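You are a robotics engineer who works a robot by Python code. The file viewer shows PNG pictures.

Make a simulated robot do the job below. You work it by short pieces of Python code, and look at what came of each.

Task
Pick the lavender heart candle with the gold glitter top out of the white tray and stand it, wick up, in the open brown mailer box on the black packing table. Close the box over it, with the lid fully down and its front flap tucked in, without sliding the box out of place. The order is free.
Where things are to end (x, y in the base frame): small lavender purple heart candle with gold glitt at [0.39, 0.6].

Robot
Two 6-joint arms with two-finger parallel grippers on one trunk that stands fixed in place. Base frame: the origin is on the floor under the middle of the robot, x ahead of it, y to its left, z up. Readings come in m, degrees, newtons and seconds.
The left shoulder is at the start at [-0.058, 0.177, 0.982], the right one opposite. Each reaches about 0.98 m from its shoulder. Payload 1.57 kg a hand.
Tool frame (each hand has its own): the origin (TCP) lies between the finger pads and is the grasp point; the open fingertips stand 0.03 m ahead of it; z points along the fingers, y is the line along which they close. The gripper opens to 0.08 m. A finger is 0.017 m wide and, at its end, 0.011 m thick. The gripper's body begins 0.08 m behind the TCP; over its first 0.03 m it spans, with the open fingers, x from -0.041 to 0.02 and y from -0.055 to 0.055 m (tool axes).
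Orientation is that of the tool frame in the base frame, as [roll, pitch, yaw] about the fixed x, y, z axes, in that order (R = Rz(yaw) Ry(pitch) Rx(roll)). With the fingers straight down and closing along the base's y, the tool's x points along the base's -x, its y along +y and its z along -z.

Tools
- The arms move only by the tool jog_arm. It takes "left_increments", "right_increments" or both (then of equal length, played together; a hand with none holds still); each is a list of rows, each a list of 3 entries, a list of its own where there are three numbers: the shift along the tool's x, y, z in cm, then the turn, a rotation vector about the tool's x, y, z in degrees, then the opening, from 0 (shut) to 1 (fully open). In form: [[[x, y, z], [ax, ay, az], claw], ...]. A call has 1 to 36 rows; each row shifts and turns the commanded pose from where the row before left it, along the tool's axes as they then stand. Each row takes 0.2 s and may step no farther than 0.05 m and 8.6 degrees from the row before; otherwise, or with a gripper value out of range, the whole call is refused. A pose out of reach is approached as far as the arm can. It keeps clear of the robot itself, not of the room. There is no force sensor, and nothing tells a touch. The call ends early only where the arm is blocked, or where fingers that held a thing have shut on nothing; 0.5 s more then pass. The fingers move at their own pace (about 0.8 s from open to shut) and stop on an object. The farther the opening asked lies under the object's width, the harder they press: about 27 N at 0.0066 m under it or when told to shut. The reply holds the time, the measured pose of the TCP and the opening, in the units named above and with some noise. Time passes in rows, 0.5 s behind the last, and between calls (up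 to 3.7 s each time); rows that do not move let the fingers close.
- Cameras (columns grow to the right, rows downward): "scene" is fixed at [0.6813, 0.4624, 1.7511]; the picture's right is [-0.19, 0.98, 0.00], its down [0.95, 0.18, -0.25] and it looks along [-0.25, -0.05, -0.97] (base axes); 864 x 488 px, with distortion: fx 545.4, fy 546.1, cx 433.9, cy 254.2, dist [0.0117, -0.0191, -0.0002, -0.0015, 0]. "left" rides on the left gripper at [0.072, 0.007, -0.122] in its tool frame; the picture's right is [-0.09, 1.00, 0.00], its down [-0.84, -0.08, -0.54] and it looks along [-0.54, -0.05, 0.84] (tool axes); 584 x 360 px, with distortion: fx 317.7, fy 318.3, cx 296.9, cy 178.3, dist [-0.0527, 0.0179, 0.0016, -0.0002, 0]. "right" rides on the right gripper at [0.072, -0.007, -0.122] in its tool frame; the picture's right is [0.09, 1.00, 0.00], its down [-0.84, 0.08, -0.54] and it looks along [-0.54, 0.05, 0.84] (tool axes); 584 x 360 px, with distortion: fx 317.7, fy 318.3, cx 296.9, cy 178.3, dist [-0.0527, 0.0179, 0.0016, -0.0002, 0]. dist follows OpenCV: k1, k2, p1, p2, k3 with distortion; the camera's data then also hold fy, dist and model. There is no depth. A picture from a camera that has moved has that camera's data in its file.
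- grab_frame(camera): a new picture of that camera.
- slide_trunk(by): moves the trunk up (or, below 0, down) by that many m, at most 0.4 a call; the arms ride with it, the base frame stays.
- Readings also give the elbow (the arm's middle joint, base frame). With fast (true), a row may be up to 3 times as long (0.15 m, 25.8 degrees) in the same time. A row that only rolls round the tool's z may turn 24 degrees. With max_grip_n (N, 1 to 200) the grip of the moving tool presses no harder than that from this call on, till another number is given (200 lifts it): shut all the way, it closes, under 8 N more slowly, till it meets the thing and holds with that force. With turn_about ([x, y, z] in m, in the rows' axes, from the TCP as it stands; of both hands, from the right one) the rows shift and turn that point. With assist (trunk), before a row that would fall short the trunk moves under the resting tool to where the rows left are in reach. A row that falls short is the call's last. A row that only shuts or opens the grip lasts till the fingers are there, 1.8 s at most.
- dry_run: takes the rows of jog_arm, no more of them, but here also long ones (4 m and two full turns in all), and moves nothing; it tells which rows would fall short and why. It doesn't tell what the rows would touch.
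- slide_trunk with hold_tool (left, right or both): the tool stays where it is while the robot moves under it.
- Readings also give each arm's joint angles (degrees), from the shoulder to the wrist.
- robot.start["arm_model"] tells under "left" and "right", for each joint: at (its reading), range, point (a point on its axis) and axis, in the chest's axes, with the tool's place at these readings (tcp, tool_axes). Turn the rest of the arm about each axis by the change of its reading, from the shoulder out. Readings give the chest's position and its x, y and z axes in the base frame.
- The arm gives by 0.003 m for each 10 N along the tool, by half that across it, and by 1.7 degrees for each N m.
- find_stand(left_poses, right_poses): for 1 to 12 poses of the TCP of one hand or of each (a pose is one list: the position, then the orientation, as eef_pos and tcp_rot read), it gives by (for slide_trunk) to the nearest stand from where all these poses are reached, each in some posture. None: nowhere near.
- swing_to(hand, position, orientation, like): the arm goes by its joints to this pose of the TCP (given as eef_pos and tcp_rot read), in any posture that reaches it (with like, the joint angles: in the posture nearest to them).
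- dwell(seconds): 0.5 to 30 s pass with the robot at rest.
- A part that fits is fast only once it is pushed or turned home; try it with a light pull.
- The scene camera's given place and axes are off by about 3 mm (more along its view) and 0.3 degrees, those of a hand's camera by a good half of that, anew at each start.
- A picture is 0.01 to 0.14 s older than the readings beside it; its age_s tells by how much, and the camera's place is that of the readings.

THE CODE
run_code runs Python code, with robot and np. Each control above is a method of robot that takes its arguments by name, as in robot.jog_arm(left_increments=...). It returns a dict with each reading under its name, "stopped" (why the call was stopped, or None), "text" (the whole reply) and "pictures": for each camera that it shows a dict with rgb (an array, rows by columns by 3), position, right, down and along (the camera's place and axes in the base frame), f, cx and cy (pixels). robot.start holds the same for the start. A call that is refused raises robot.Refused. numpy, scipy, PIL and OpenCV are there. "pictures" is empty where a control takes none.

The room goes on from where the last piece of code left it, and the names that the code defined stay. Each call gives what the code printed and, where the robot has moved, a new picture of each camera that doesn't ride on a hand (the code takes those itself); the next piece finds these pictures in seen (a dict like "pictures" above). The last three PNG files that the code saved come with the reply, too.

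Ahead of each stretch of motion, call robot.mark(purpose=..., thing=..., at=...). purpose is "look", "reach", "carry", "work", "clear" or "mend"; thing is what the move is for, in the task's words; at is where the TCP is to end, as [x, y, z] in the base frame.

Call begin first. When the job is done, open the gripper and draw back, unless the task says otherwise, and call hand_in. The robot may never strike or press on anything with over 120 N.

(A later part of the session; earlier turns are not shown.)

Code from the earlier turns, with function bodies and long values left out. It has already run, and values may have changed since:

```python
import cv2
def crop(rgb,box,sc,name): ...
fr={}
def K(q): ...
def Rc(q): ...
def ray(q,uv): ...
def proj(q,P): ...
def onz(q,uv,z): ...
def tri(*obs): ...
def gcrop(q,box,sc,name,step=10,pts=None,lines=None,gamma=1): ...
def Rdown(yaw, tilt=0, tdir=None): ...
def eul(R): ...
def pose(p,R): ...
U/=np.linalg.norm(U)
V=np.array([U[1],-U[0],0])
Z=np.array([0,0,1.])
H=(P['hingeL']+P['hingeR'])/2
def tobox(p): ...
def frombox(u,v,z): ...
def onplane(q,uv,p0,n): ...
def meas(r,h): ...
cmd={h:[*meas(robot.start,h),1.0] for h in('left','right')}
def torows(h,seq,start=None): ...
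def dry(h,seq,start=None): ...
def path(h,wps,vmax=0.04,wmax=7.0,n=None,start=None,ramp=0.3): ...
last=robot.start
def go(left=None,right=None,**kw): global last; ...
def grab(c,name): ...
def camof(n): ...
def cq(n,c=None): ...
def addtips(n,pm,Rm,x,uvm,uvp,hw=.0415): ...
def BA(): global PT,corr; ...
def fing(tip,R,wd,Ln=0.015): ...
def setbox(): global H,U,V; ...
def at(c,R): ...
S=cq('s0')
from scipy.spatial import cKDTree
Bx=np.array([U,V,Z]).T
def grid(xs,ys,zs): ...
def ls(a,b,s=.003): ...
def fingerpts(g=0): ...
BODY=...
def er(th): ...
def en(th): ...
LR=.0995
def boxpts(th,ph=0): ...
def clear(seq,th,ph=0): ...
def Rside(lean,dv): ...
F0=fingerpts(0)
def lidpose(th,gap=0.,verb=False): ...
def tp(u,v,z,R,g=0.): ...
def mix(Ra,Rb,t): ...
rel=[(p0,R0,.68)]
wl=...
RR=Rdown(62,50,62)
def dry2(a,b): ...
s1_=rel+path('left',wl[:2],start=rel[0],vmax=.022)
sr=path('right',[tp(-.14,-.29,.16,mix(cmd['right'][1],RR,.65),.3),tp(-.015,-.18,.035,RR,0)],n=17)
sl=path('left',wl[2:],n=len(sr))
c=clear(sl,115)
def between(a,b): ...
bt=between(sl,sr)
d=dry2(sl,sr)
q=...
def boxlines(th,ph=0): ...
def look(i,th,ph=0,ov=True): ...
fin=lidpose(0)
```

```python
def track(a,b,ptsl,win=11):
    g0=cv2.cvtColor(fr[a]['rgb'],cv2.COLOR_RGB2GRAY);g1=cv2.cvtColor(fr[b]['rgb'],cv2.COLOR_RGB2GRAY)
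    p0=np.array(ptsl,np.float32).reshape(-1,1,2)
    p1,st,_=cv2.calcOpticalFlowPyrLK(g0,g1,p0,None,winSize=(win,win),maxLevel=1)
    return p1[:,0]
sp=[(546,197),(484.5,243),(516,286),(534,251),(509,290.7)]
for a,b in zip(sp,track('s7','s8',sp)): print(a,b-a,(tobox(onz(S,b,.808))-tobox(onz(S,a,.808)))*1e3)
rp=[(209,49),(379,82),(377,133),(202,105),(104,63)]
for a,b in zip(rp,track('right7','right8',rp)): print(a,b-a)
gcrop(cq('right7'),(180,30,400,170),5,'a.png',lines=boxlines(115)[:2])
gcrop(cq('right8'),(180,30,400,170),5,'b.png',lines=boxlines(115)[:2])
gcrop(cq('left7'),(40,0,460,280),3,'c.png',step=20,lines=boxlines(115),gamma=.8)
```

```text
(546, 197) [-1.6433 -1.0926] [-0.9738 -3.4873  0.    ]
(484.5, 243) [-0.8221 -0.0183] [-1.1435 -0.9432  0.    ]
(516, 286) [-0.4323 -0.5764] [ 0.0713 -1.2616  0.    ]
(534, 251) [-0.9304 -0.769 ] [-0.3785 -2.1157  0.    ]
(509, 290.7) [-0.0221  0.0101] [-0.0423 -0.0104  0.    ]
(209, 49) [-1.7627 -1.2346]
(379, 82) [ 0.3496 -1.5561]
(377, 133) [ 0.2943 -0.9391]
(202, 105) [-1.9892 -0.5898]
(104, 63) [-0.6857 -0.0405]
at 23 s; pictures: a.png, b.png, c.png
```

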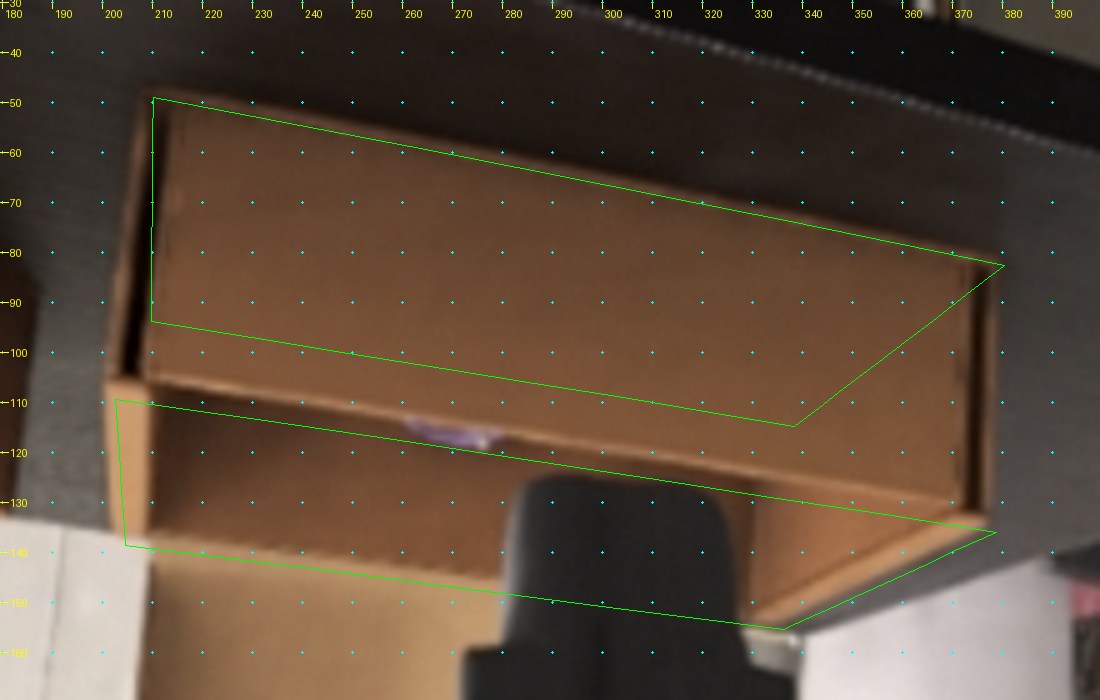

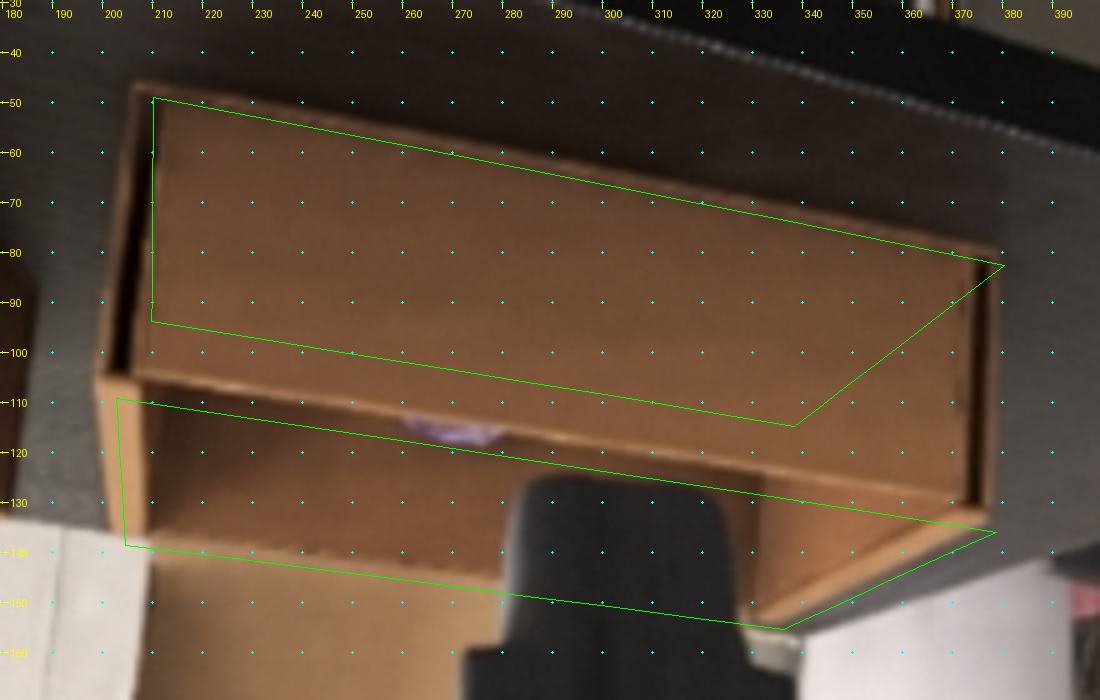

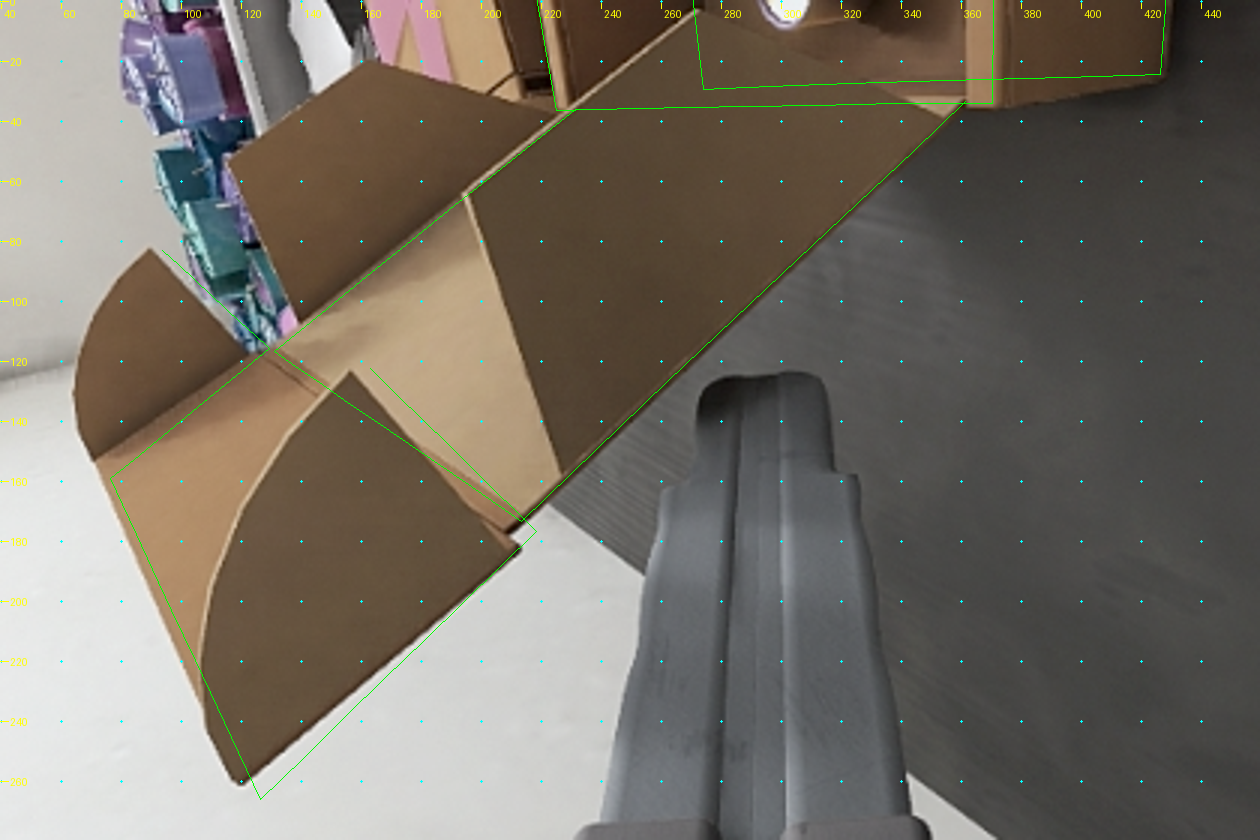

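```python
H0,U0,V0=H.copy(),U.copy(),V.copy()
CH=np.array(last['chest position']); CA=np.array(last['chest axes']); print(CH,CA)
def skel(h,p,R):
    sh=np.array([.03,.1766 if h=='left' else -.1766,0]); w=CA@(p-.22*R[:,2]-CH)-sh
    rho=np.hypot(w[0],w[1]); e=np.array([w[0]/rho,w[1]/rho,0]); a,b=rho-.1,w[2]; D=np.hypot(a,b)
    an=np.arctan2(b,a)+np.arccos(np.clip((.3432**2+D*D-.3168**2)/(2*.3432*D),-1,1))
    Pk=[sh,sh+.3432*(e*np.cos(an)+Z*np.sin(an)),sh+w-.1*e,sh+w]
    Pk=[CH+CA.T@x for x in Pk]+[p-.1*R[:,2]]
    return np.vstack([np.linspace(a,b,20) for a,b in zip(Pk,Pk[1:])])
print(skel('left',*cmd['left'][:2])[19],last['left_elbow'])
def armd(a,b): return cKDTree(skel('left',*a[:2])).query(skel('right',*b[:2]))[0].min()
print('now',armd(cmd['left'],cmd['right']))
RP=Rdown(50,55,50)
for u in(.0695,-.071):
    pin=tp(u,-.069,-.019,RP,.09)
    Ls=[lidpose(t) for t in(105,90,75,60,50,40)]
    print(u,'arms',np.round([armd(a,pin) for a in Ls],3),'hands',np.round(between(Ls,[pin]*6),3),dry2(Ls,[pin]*6))
print('final',armd(lidpose(0),tp(-.01,-.105,-.03,RR)),armd(lidpose(0),tp(-.01,-.13,.02,RR)))
for u,nm in((.0695,'a.png'),(-.071,'b.png')):
    t_=frombox(u,-.069,-.019)
    gcrop(cq('s8'),(440,170,600,305),6,nm,lines=fing(t_,RP,.024,.03))
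print([tobox(onz(S,uv,.80)) for uv in[(478,264),(488,273),(462,238),(463,257)]])
```

```text
[-0.0876  0.0001  0.9871] [[ 0.9887  0.     -0.1496]
 [ 0.      1.      0.0002]
 [ 0.1496 -0.0002  0.9887]]
[0.095 0.452 1.119] [0.0947, 0.4516, 1.1178]
now 0.17515952008705157
0.0695 arms [0.114 0.117 0.117 0.118 0.118 0.117] hands [0.102 0.087 0.081 0.073 0.064 0.053] every row is in reach
-0.071 arms [0.205 0.205 0.203 0.202 0.201 0.2  ] hands [0.161 0.15  0.143 0.133 0.123 0.112] every row is in reach
final 0.179866845889121 0.17281301652468625
[array([-0.104 , -0.0755, -0.0081]), array([-0.1005, -0.0516, -0.0081]), array([-0.096 , -0.1311, -0.0081]), array([-0.1171, -0.1023, -0.0081])]
at 23 s; pictures: scene, a.png, b.png
```

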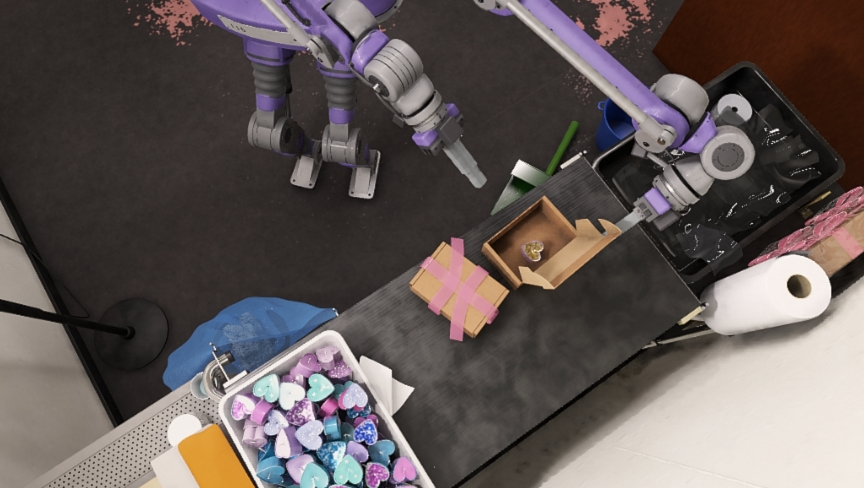

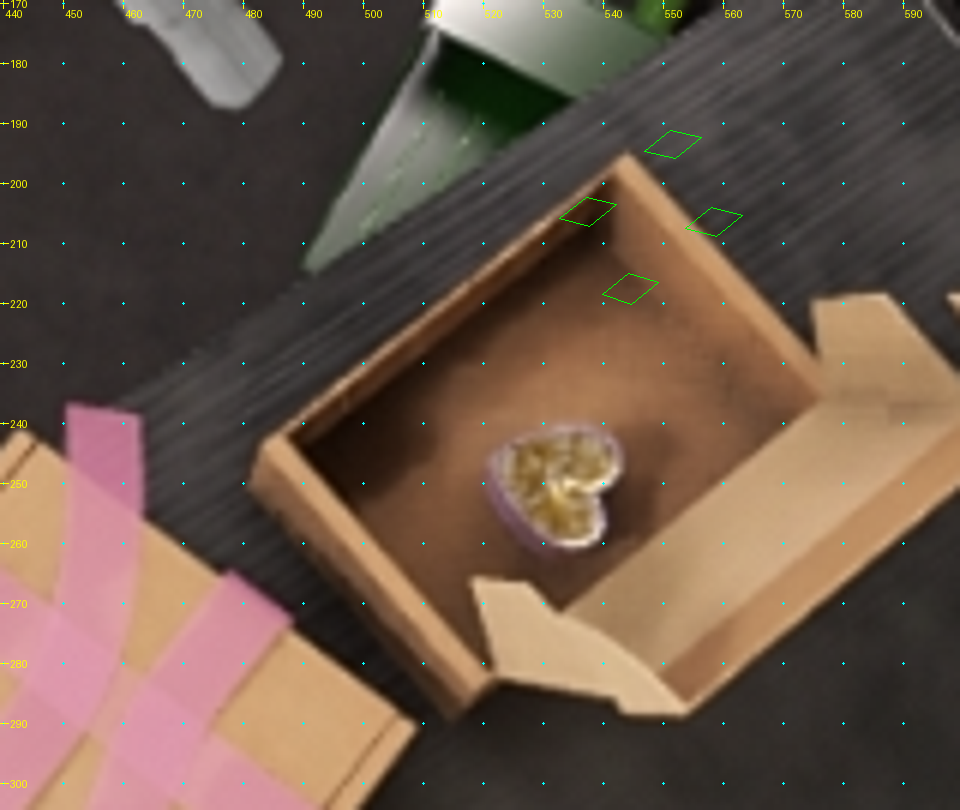

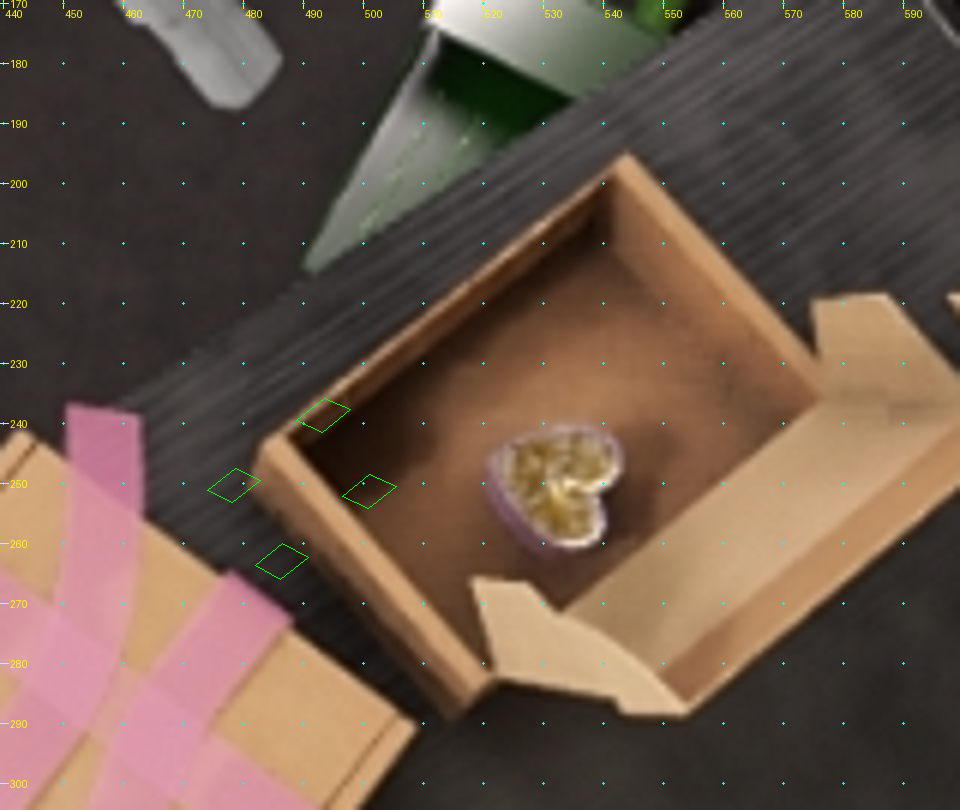

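```python
H=H0-.0007*U-.001*V
RP=Rdown(49.5,45,49.5)
pin=tp(-.0702,-.061,-.013,RP,.25)
prep=(pin[0]-.032*RP[:,2]+[0,0,.002],RP,.25)
sr=path('right',[(pin[0]-.06*RP[:,2]+[0,0,.003]+.008*U,RP,.25),prep],vmax=.022)
print(np.round(clear(sr+[pin],108)*1e3))
robot.mark(purpose='reach',thing='side wall of the brown mailer box',at=[float(x) for x in pin[0]])
r=go(right=sr)
q=grab('right','right9'); gcrop(cq('right9'),(0,0,584,360),2,'a.png',step=50,gamma=.7,lines=boxlines(108)[:2])
q=grab('scene','s9'); pr,Rr_=meas(last,'right'); print(tobox(pr+.03*Rr_[:,2]))
gcrop(cq('s9'),(440,190,560,305),8,'b.png',lines=fing(pr+.03*Rr_[:,2],Rr_,last['right_gripper_width']+.002))
```

```text
[[ 81.  70.  55.  41.  31.  20.   9.   7.   6.]
 [181. 173. 162. 151. 140. 126. 112. 107.  74.]]
t 24.8 stopped None
right 8 rows; pos [0.3953 0.5002 0.8413] err mm [2.5907 0.4706 0.3304] rot err [-0.1978  0.0767 -0.4706] w 0.0212 [-58.3, 52.6, 0.0, 116.1, -17.3, 41.5, 14.2]
[-0.0721 -0.0817  0.0119]
at 25 s; pictures: scene, a.png, b.png
```

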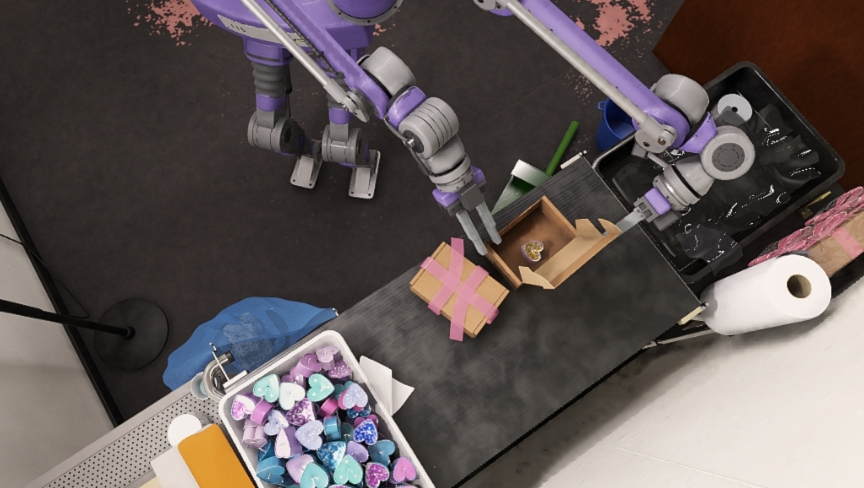

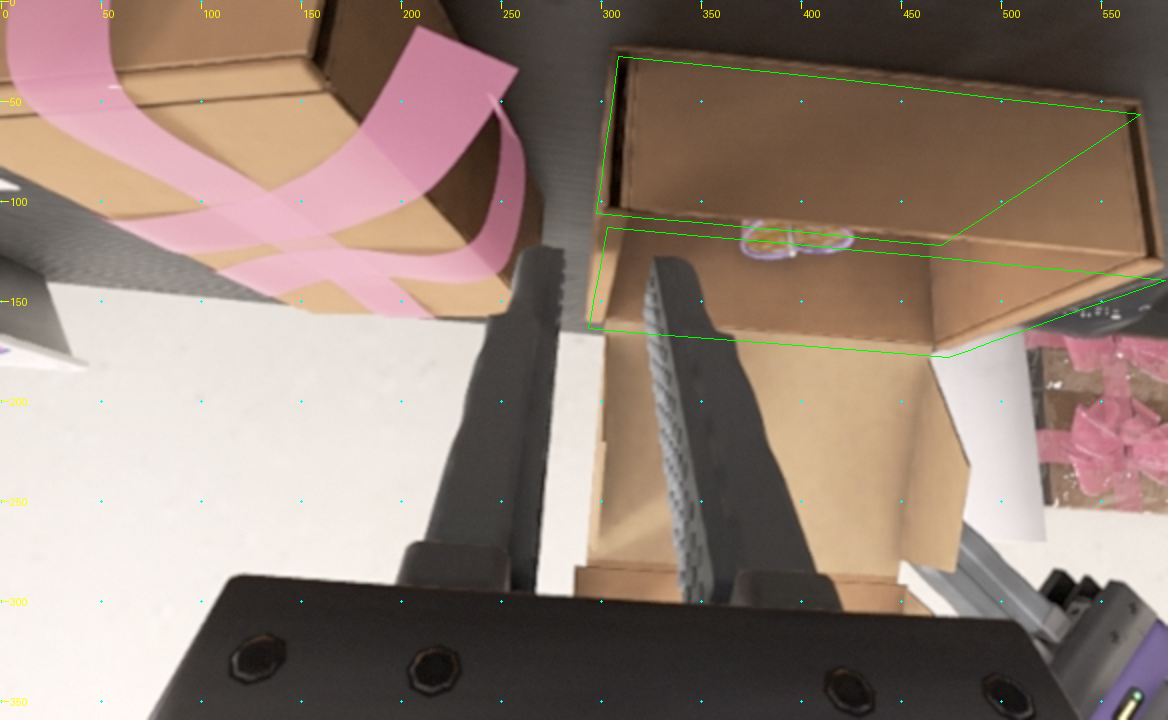

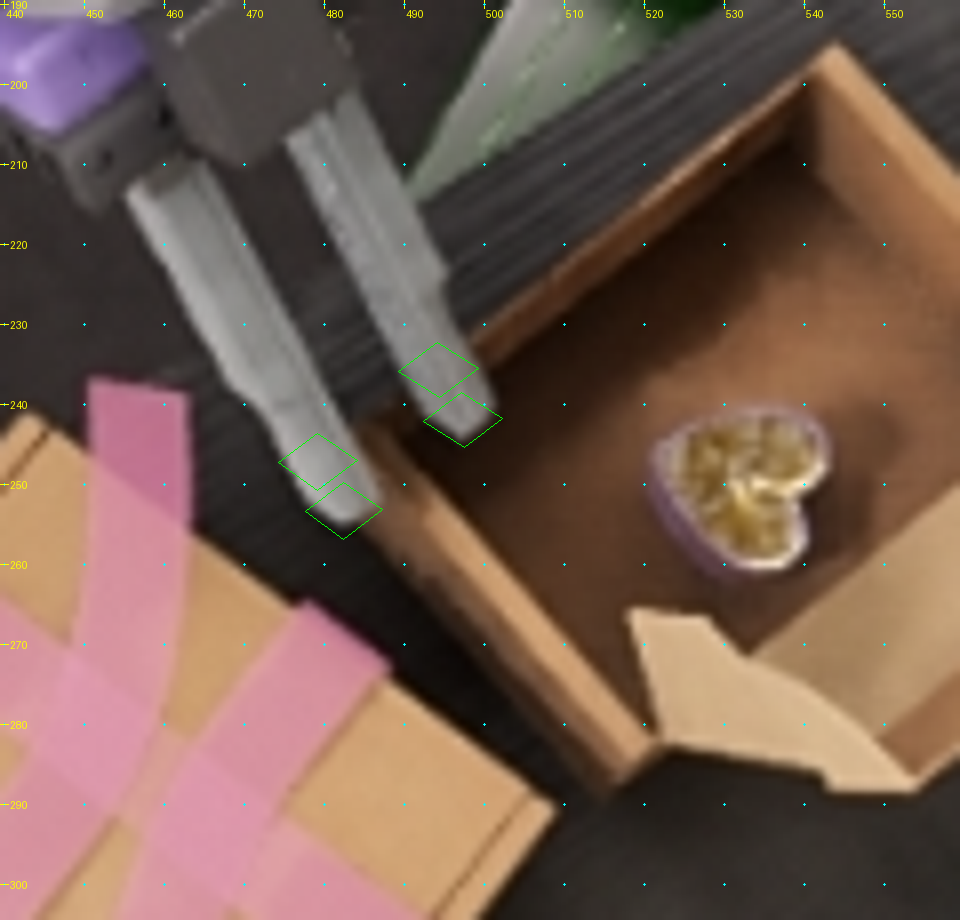

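```python
pinp=pin[0]+.0007*U
sr=path('right',[(pinp,RP,.25)],vmax=.012)+[(pinp,RP,0)]
r=go(right=sr,max_grip_n=15)
look(10,108)
print(tobox(meas(last,'right')[0]+.03*meas(last,'right')[1][:,2]))
sp=[(546,197),(516,286),(534,251),(509,290.7)]
def moved(n):
    for a,b in zip(sp,track('s7',n,sp)): print(a,(onz(S,b,.808)-onz(S,a,.808))@Bx*1e3)
moved('s10')
```

```text
t 27.0 stopped None
right 5 rows; pos [0.4081 0.5166 0.8181] err mm [ 1.2279 -0.7898  1.7579] rot err [-0.1978  0.0767 -0.4706] w 0.0066 [-57.9, 58.6, 0.0, 114.6, -16.8, 41.4, 13.5]
[-0.0711 -0.0609 -0.0113]
(546, 197) [-0.1032 -1.3174  0.    ]
(516, 286) [-0.0283 -1.0759  0.    ]
(534, 251) [-0.2622 -1.5926  0.    ]
(509, 290.7) [-0.0948 -0.0101  0.    ]
at 27 s; pictures: scene, a.png, b.png, c.png
```

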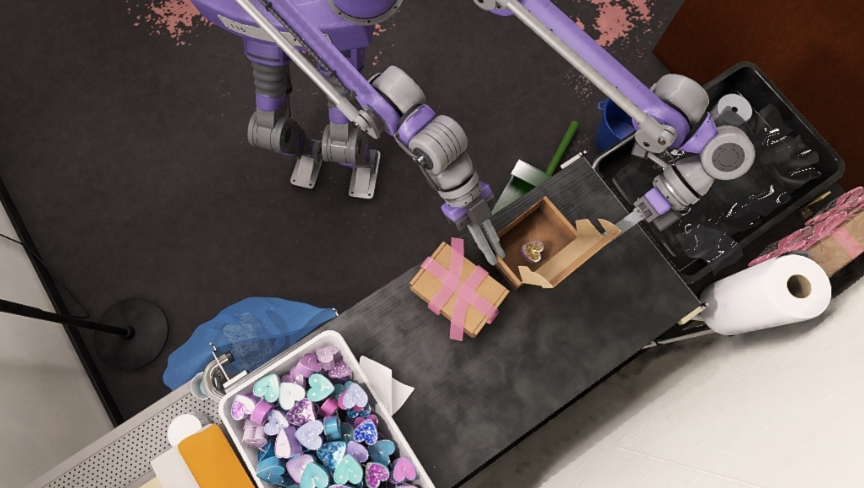

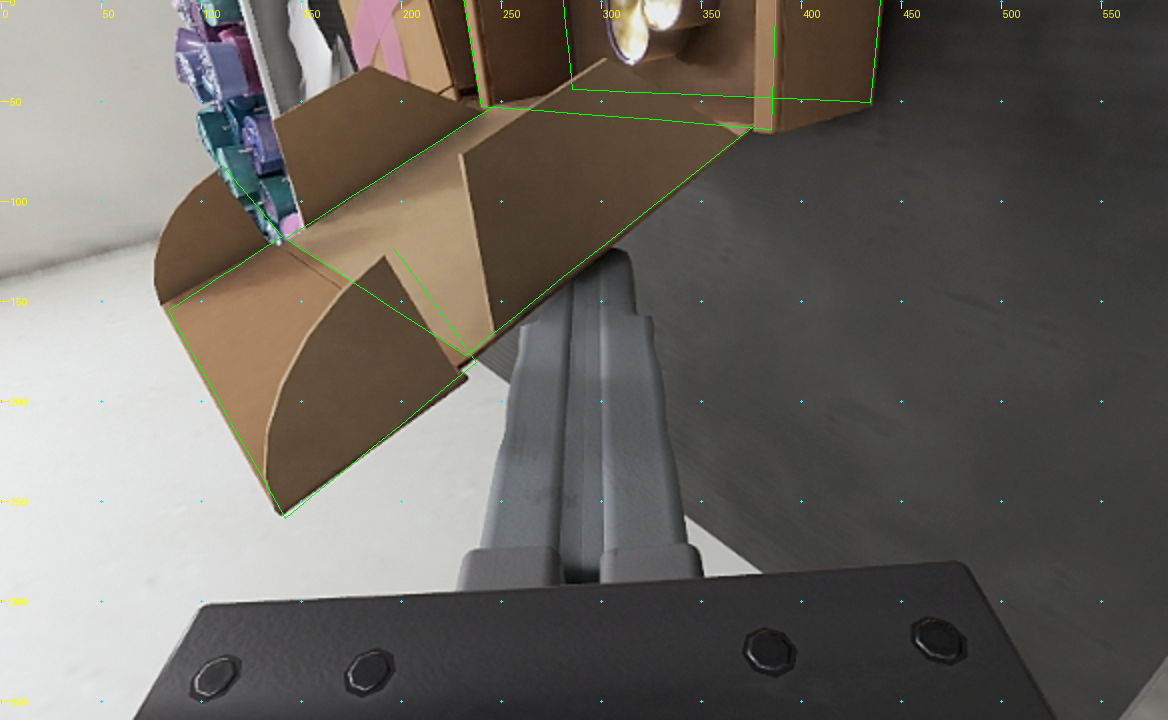

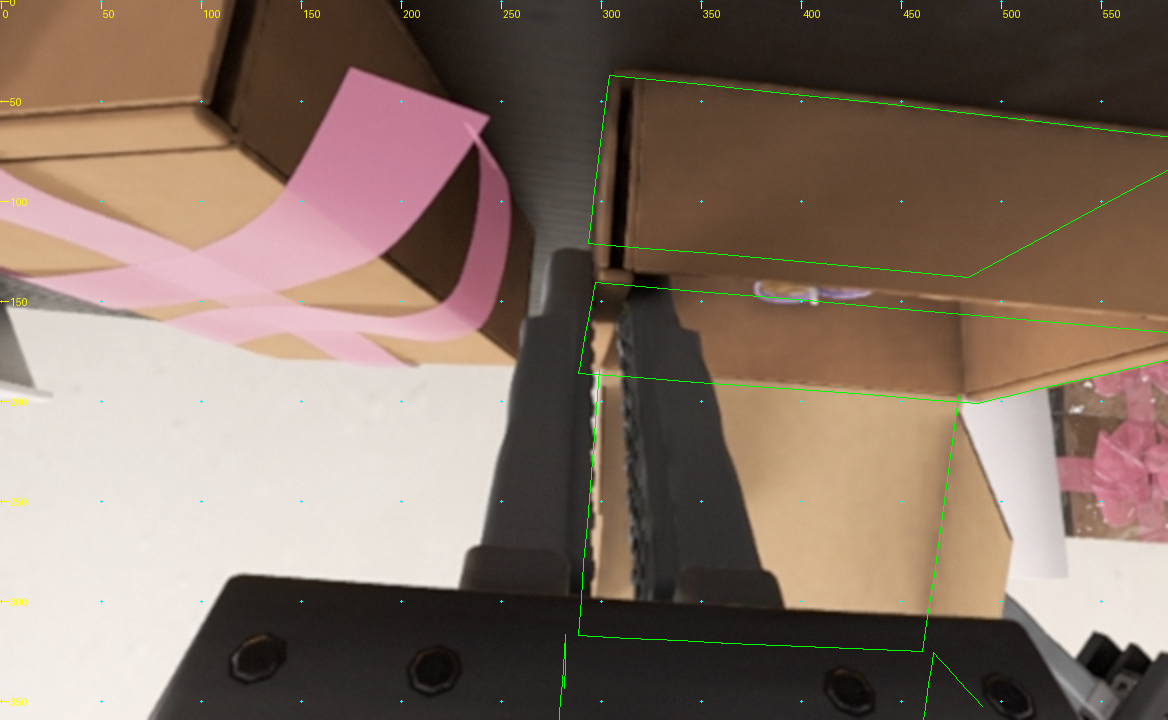

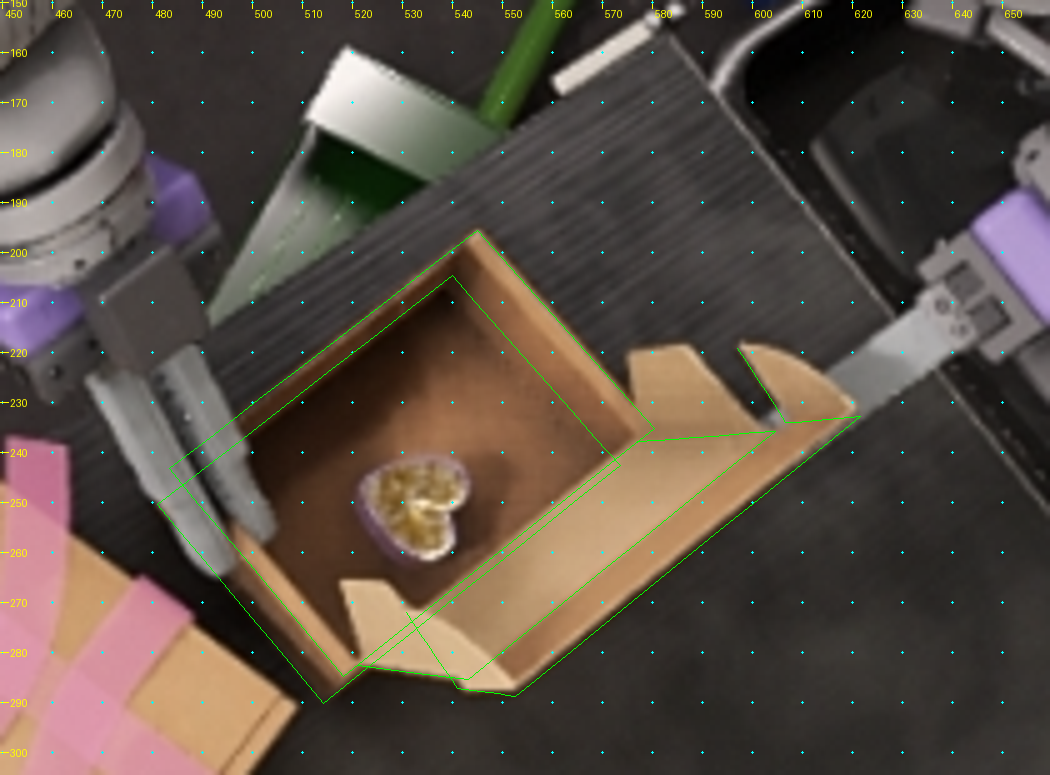

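```python
def lidonly(th,ph=0):
    M=np.array([U,er(th),en(th)]); Pp=[H+grid(ls(-.0665,.0665),ls(0,LR),[0])@M]
    D=grid([-.065,.065],ls(0.005,.092),ls(-.038,0)); D=D[(D[:,1]>.003-D[:,2])&(D[:,1]<.092+.3*D[:,2])]; Pp.append(H+D@M)
    M=np.array([U,er(th-ph),en(th-ph)]); c=H+.101*er(th); Pp+=[c+grid(ls(-.071,.071),ls(0,.045),[0])@M]
    E=grid([-.0705,.0705],ls(0.001,.044),ls(-.031,0)); E=E[(E[:,1]/.046)**2+(E[:,2]/.032)**2<1]; Pp.append(c+E@M)
    return np.vstack(Pp)
def lidclear(pz,th,ph=0):
    p,R,g=pz; T=cKDTree(lidonly(th,ph)); return [round(1e3*T.query(p+X@R.T)[0].min()) for X in(fingerpts(g),BODY)]
for th in(65,60,55,50,45): print(th,lidclear((*cmd['right'][:2],.25),th,4),lidclear((*cmd['right'][:2],.25),th,15))
ths=[103,99,94,88,82,76,70,65,61,58,57]
robot.mark(purpose='work',thing='lid of the brown mailer box',at=[float(x) for x in lidpose(57)[0]])
r=go(left=[lidpose(t) for t in ths])
look(11,59,4); moved('s11')
```

```text
65 [23, 32] [23, 30]
60 [18, 23] [18, 22]
55 [14, 15] [14, 13]
50 [11, 8] [11, 5]
45 [7, 3] [7, 1]
t 29.5 stopped None
left 11 rows; pos [0.3395 0.6509 0.8906] err mm [-0.3823  0.0306 -0.269 ] rot err [ 0.1342 -0.2276  0.0038] w 0.0001 [64.9, 47.0, 0.0, 113.7, 50.3, 100.2, -14.0]
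(546, 197) [-21.6985  55.0999   0.    ]
(516, 286) [ 0.0181 -1.3652  0.    ]
(534, 251) [ 8.8    31.5796  0.    ]
(509, 290.7) [-0.3025 -0.0143  0.    ]
at 30 s; pictures: scene, a.png, b.png, c.png
```

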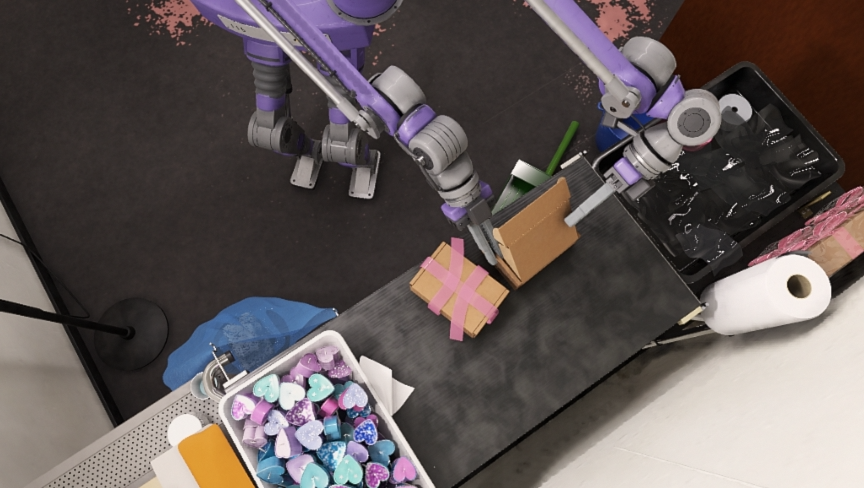

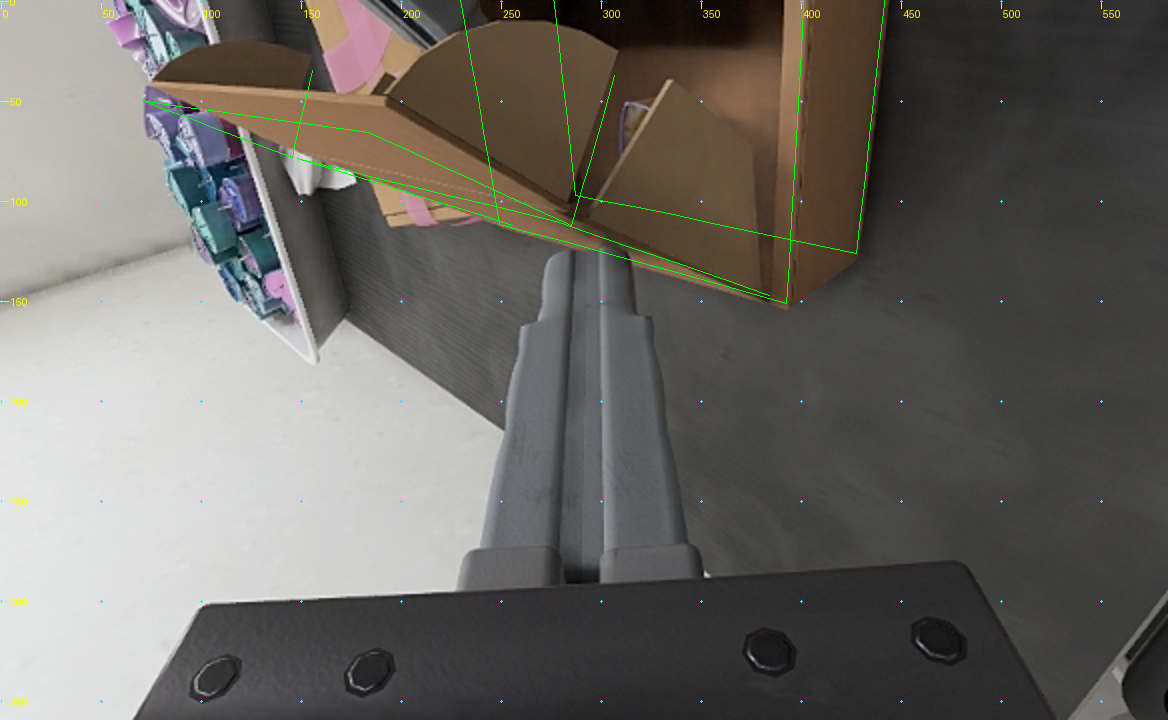

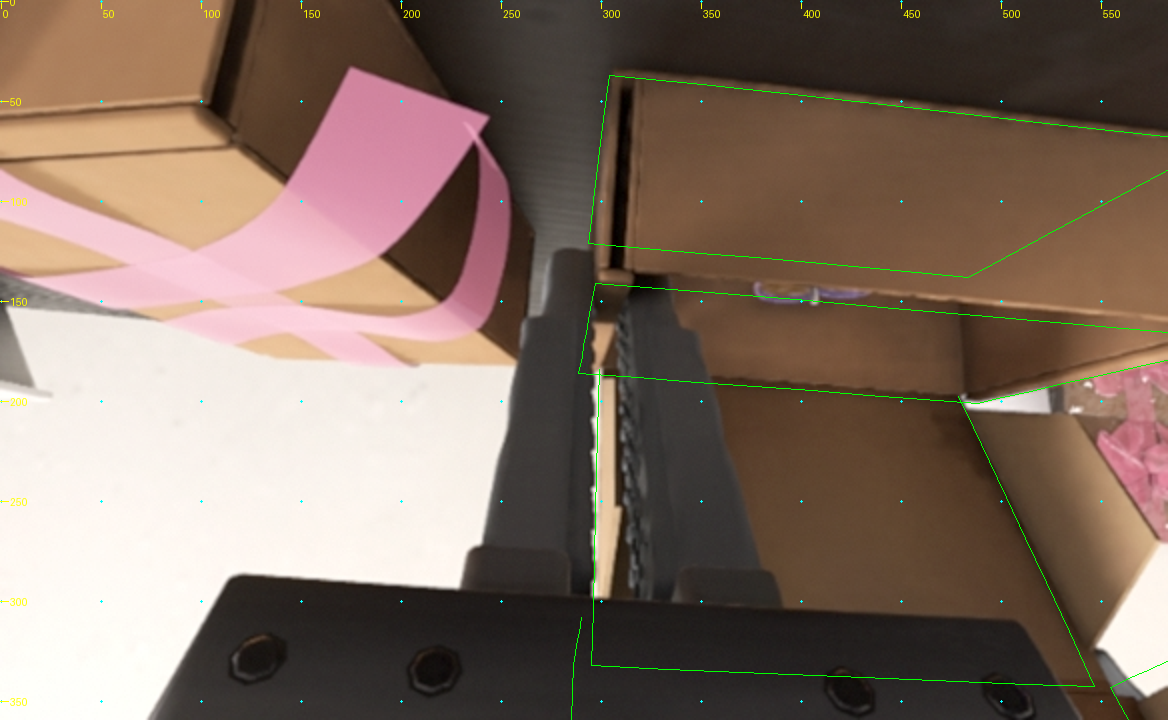

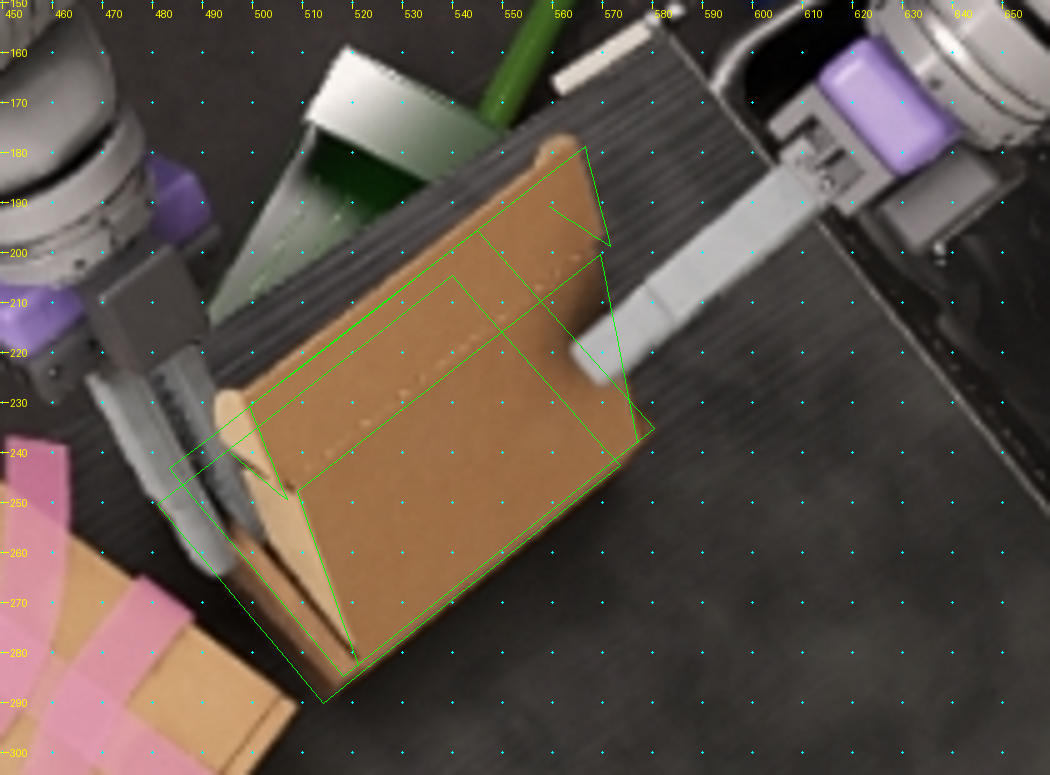

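```python
L11=cq('left11')
def pol(q,uv,u):
    b=tobox(onplane(q,uv,frombox(u,0,0),U)); return b[1:],round(np.hypot(*b[1:]),4),round(np.degrees(np.arctan2(b[2],-b[1])),1)
for nm,uv,u in [('eartip',(308.5,25),.071),('earroot',(283,105),.071),('flap tip',(194,48),.071),('dust2',(335,39.5),.0655),('dust1',(375,71),.0655),('D',(393,153.5),.0737)]: print(nm,pol(L11,uv,u))
L7=cq('left7')
for nm,uv,u in [('eartip',(157,123.5),.071),('earroot',(213,182.5),.071),('flap tip',(120,261),.071),('lid end',(209,177),.067)]: print(nm,pol(L7,uv,u))
p0,R0,_=cmd['right']
RR=Rdown(58,50,58)
st=(p0,R0,.25)
so=path('right',[(p0-.036*R0[:,2]+[0,0,.002],R0,.25),tp(-.06,-.135,.022,mix(R0,RR,.4),.2),tp(-.035,-.17,.03,mix(R0,RR,.8),0),tp(-.012,-.172,.04,RR,0)],start=st,vmax=.02)
thl=np.interp(np.arange(len(so)),[0,3,5,len(so)-2,len(so)-1],[48,48,44,25,23])
for a,t in zip(so,thl): print(round(t),tobox(a[0]+.03*a[1][:,2]),lidclear(a,t+1,11))
```

```text
eartip (array([-0.0812,  0.0683]), np.float64(0.1061), np.float64(40.1))
earroot (array([-0.0545,  0.0861]), np.float64(0.1019), np.float64(57.7))
flap tip (array([-0.0815,  0.118 ]), np.float64(0.1435), np.float64(55.4))
dust2 (array([-0.0723,  0.0456]), np.float64(0.0855), np.float64(32.3))
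dust1 (array([-0.051 ,  0.0119]), np.float64(0.0523), np.float64(13.2))
D (array([0.0017, 0.0015]), np.float64(0.0023), np.float64(139.1))
eartip (array([0.0167, 0.1065]), np.float64(0.1078), np.float64(98.9))
earroot (array([0.0449, 0.0926]), np.float64(0.1029), np.float64(115.9))
flap tip (array([0.0596, 0.1326]), np.float64(0.1454), np.float64(114.2))
lid end (array([0.044 , 0.0922]), np.float64(0.1022), np.float64(115.5))
48 [-0.0697 -0.0624 -0.0105] [9, 6]
48 [-0.07   -0.067  -0.0031] [8, 13]
48 [-0.07   -0.0756  0.0075] [8, 25]
48 [-0.0692 -0.0893  0.0153] [12, 41]
46 [-0.0674 -0.107   0.0184] [22, 57]
44 [-0.0636 -0.1259  0.0206] [33, 75]
40 [-0.0561 -0.1422  0.0233] [35, 88]
36 [-0.0457 -0.1585  0.0264] [41, 102]
33 [-0.0341 -0.1707  0.0304] [51, 114]
29 [-0.0228 -0.1732  0.0351] [43, 118]
25 [-0.0148 -0.1724  0.0387] [33, 122]
23 [-0.012 -0.172  0.04 ] [29, 124]
at 30 s; pictures: none, as the robot has not moved
```

```python
r=go(left=[lidpose(t) for t in(55,52,49,48,48)],right=[(p0,R0,0)]*3+[st,st])
look(12,49,9); sp=[(516,286),(509,290.7)]; moved('s12')
```

```text
t 30.7 stopped None
left 5 rows; pos [0.3354 0.6419 0.8886] err mm [0.2741 1.6306 0.0226] rot err [ 0.1065  0.0584 -0.2763] w 0.0001 [64.4, 44.7, 0.0, 115.3, 48.9, 99.3, -14.1]
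right 5 rows; pos [0.4081 0.5165 0.8182] err mm [ 1.2279 -0.8898  1.8579] rot err [-0.1978  0.0767 -0.4706] w 0.0201 [-57.9, 58.6, 0.0, 114.6, -16.8, 41.4, 13.5]
(516, 286) [-0.0043 -1.2232  0.    ]
(509, 290.7) [-0.2129 -0.0165  0.    ]
at 31 s; pictures: scene, a.png, b.png, c.png
```

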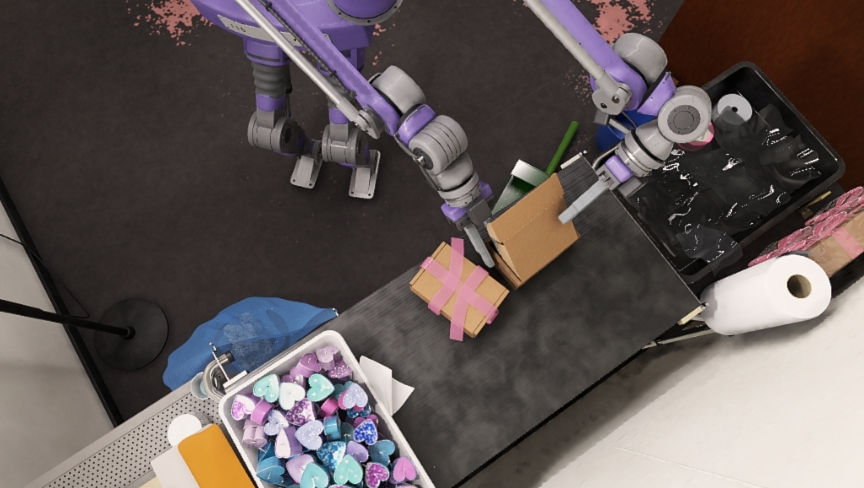

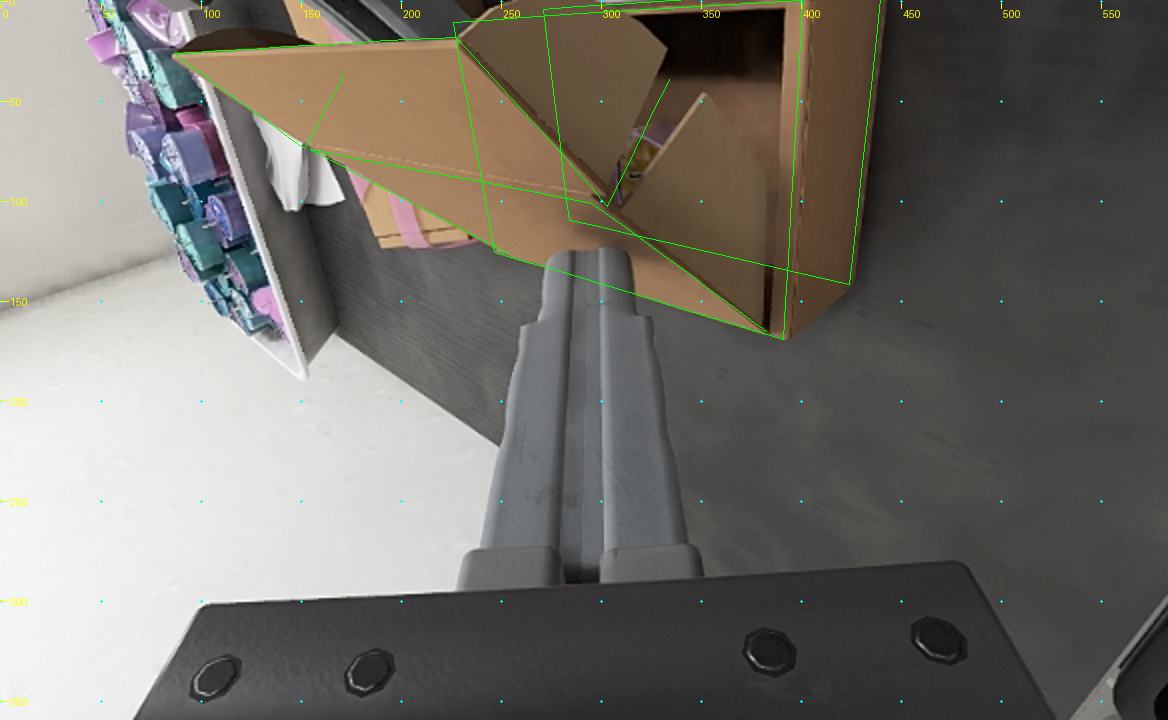

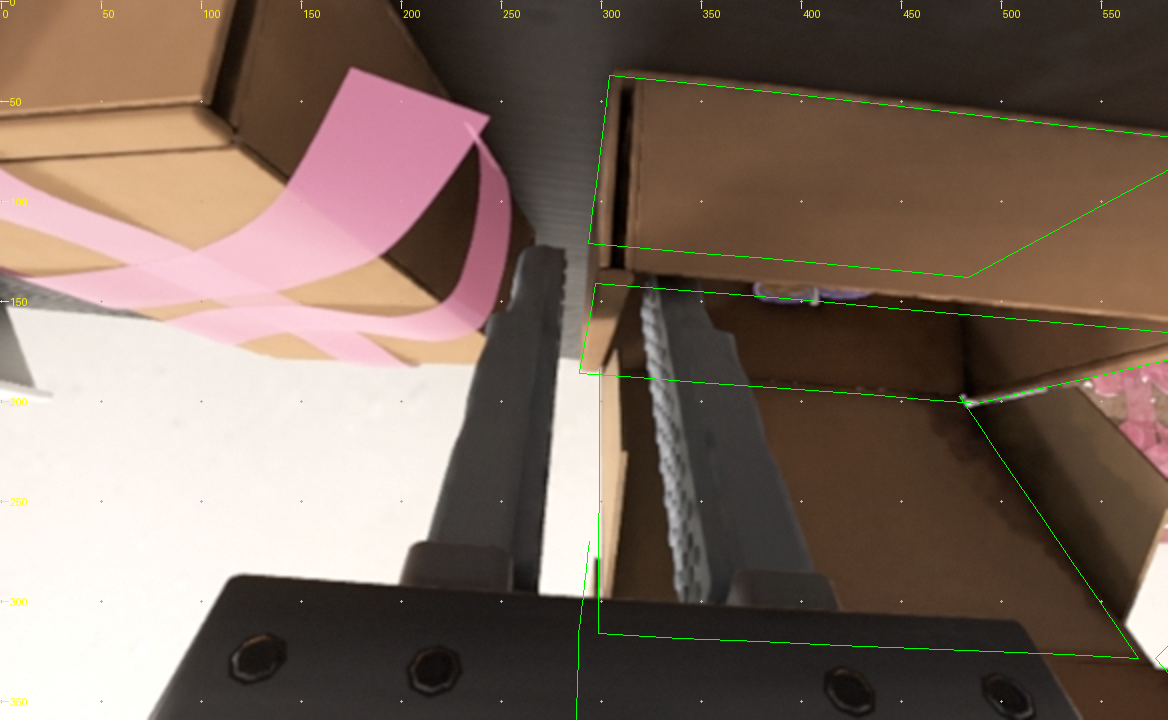

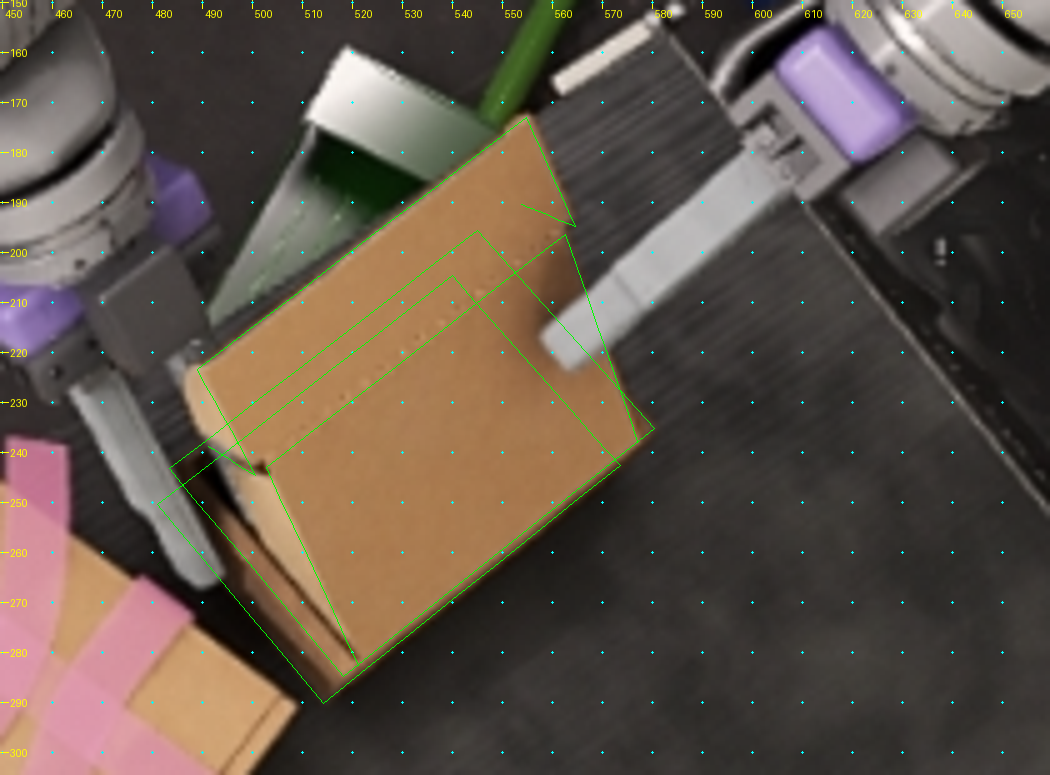

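```python
robot.mark(purpose='work',thing='lid of the brown mailer box',at=[float(x) for x in lidpose(0)[0]])
r=go(left=[lidpose(t) for t in thl],right=so)
look(13,24,9); moved('s13')
```

```text
t 33.5 stopped None
left 12 rows; pos [0.3254 0.6162 0.8689] err mm [-0.2483  1.1171 -0.0146] rot err [ 0.0978 -0.1686  0.2276] w 0.0001 [63.2, 40.4, 0.0, 120.9, 45.3, 96.2, -13.2]
right 12 rows; pos [0.2936 0.4668 0.8692] err mm [ 0.9217 -0.1211  1.7874] rot err [ 0.0676 -0.2692 -0.2301] w 0.0 [-63.0, 39.1, 0.0, 129.0, -14.7, 36.3, 9.0]
(516, 286) [-0.0414 -0.9778  0.    ]
(509, 290.7) [-0.0804  0.0119  0.    ]
at 34 s; pictures: scene, a.png, b.png, c.png
```

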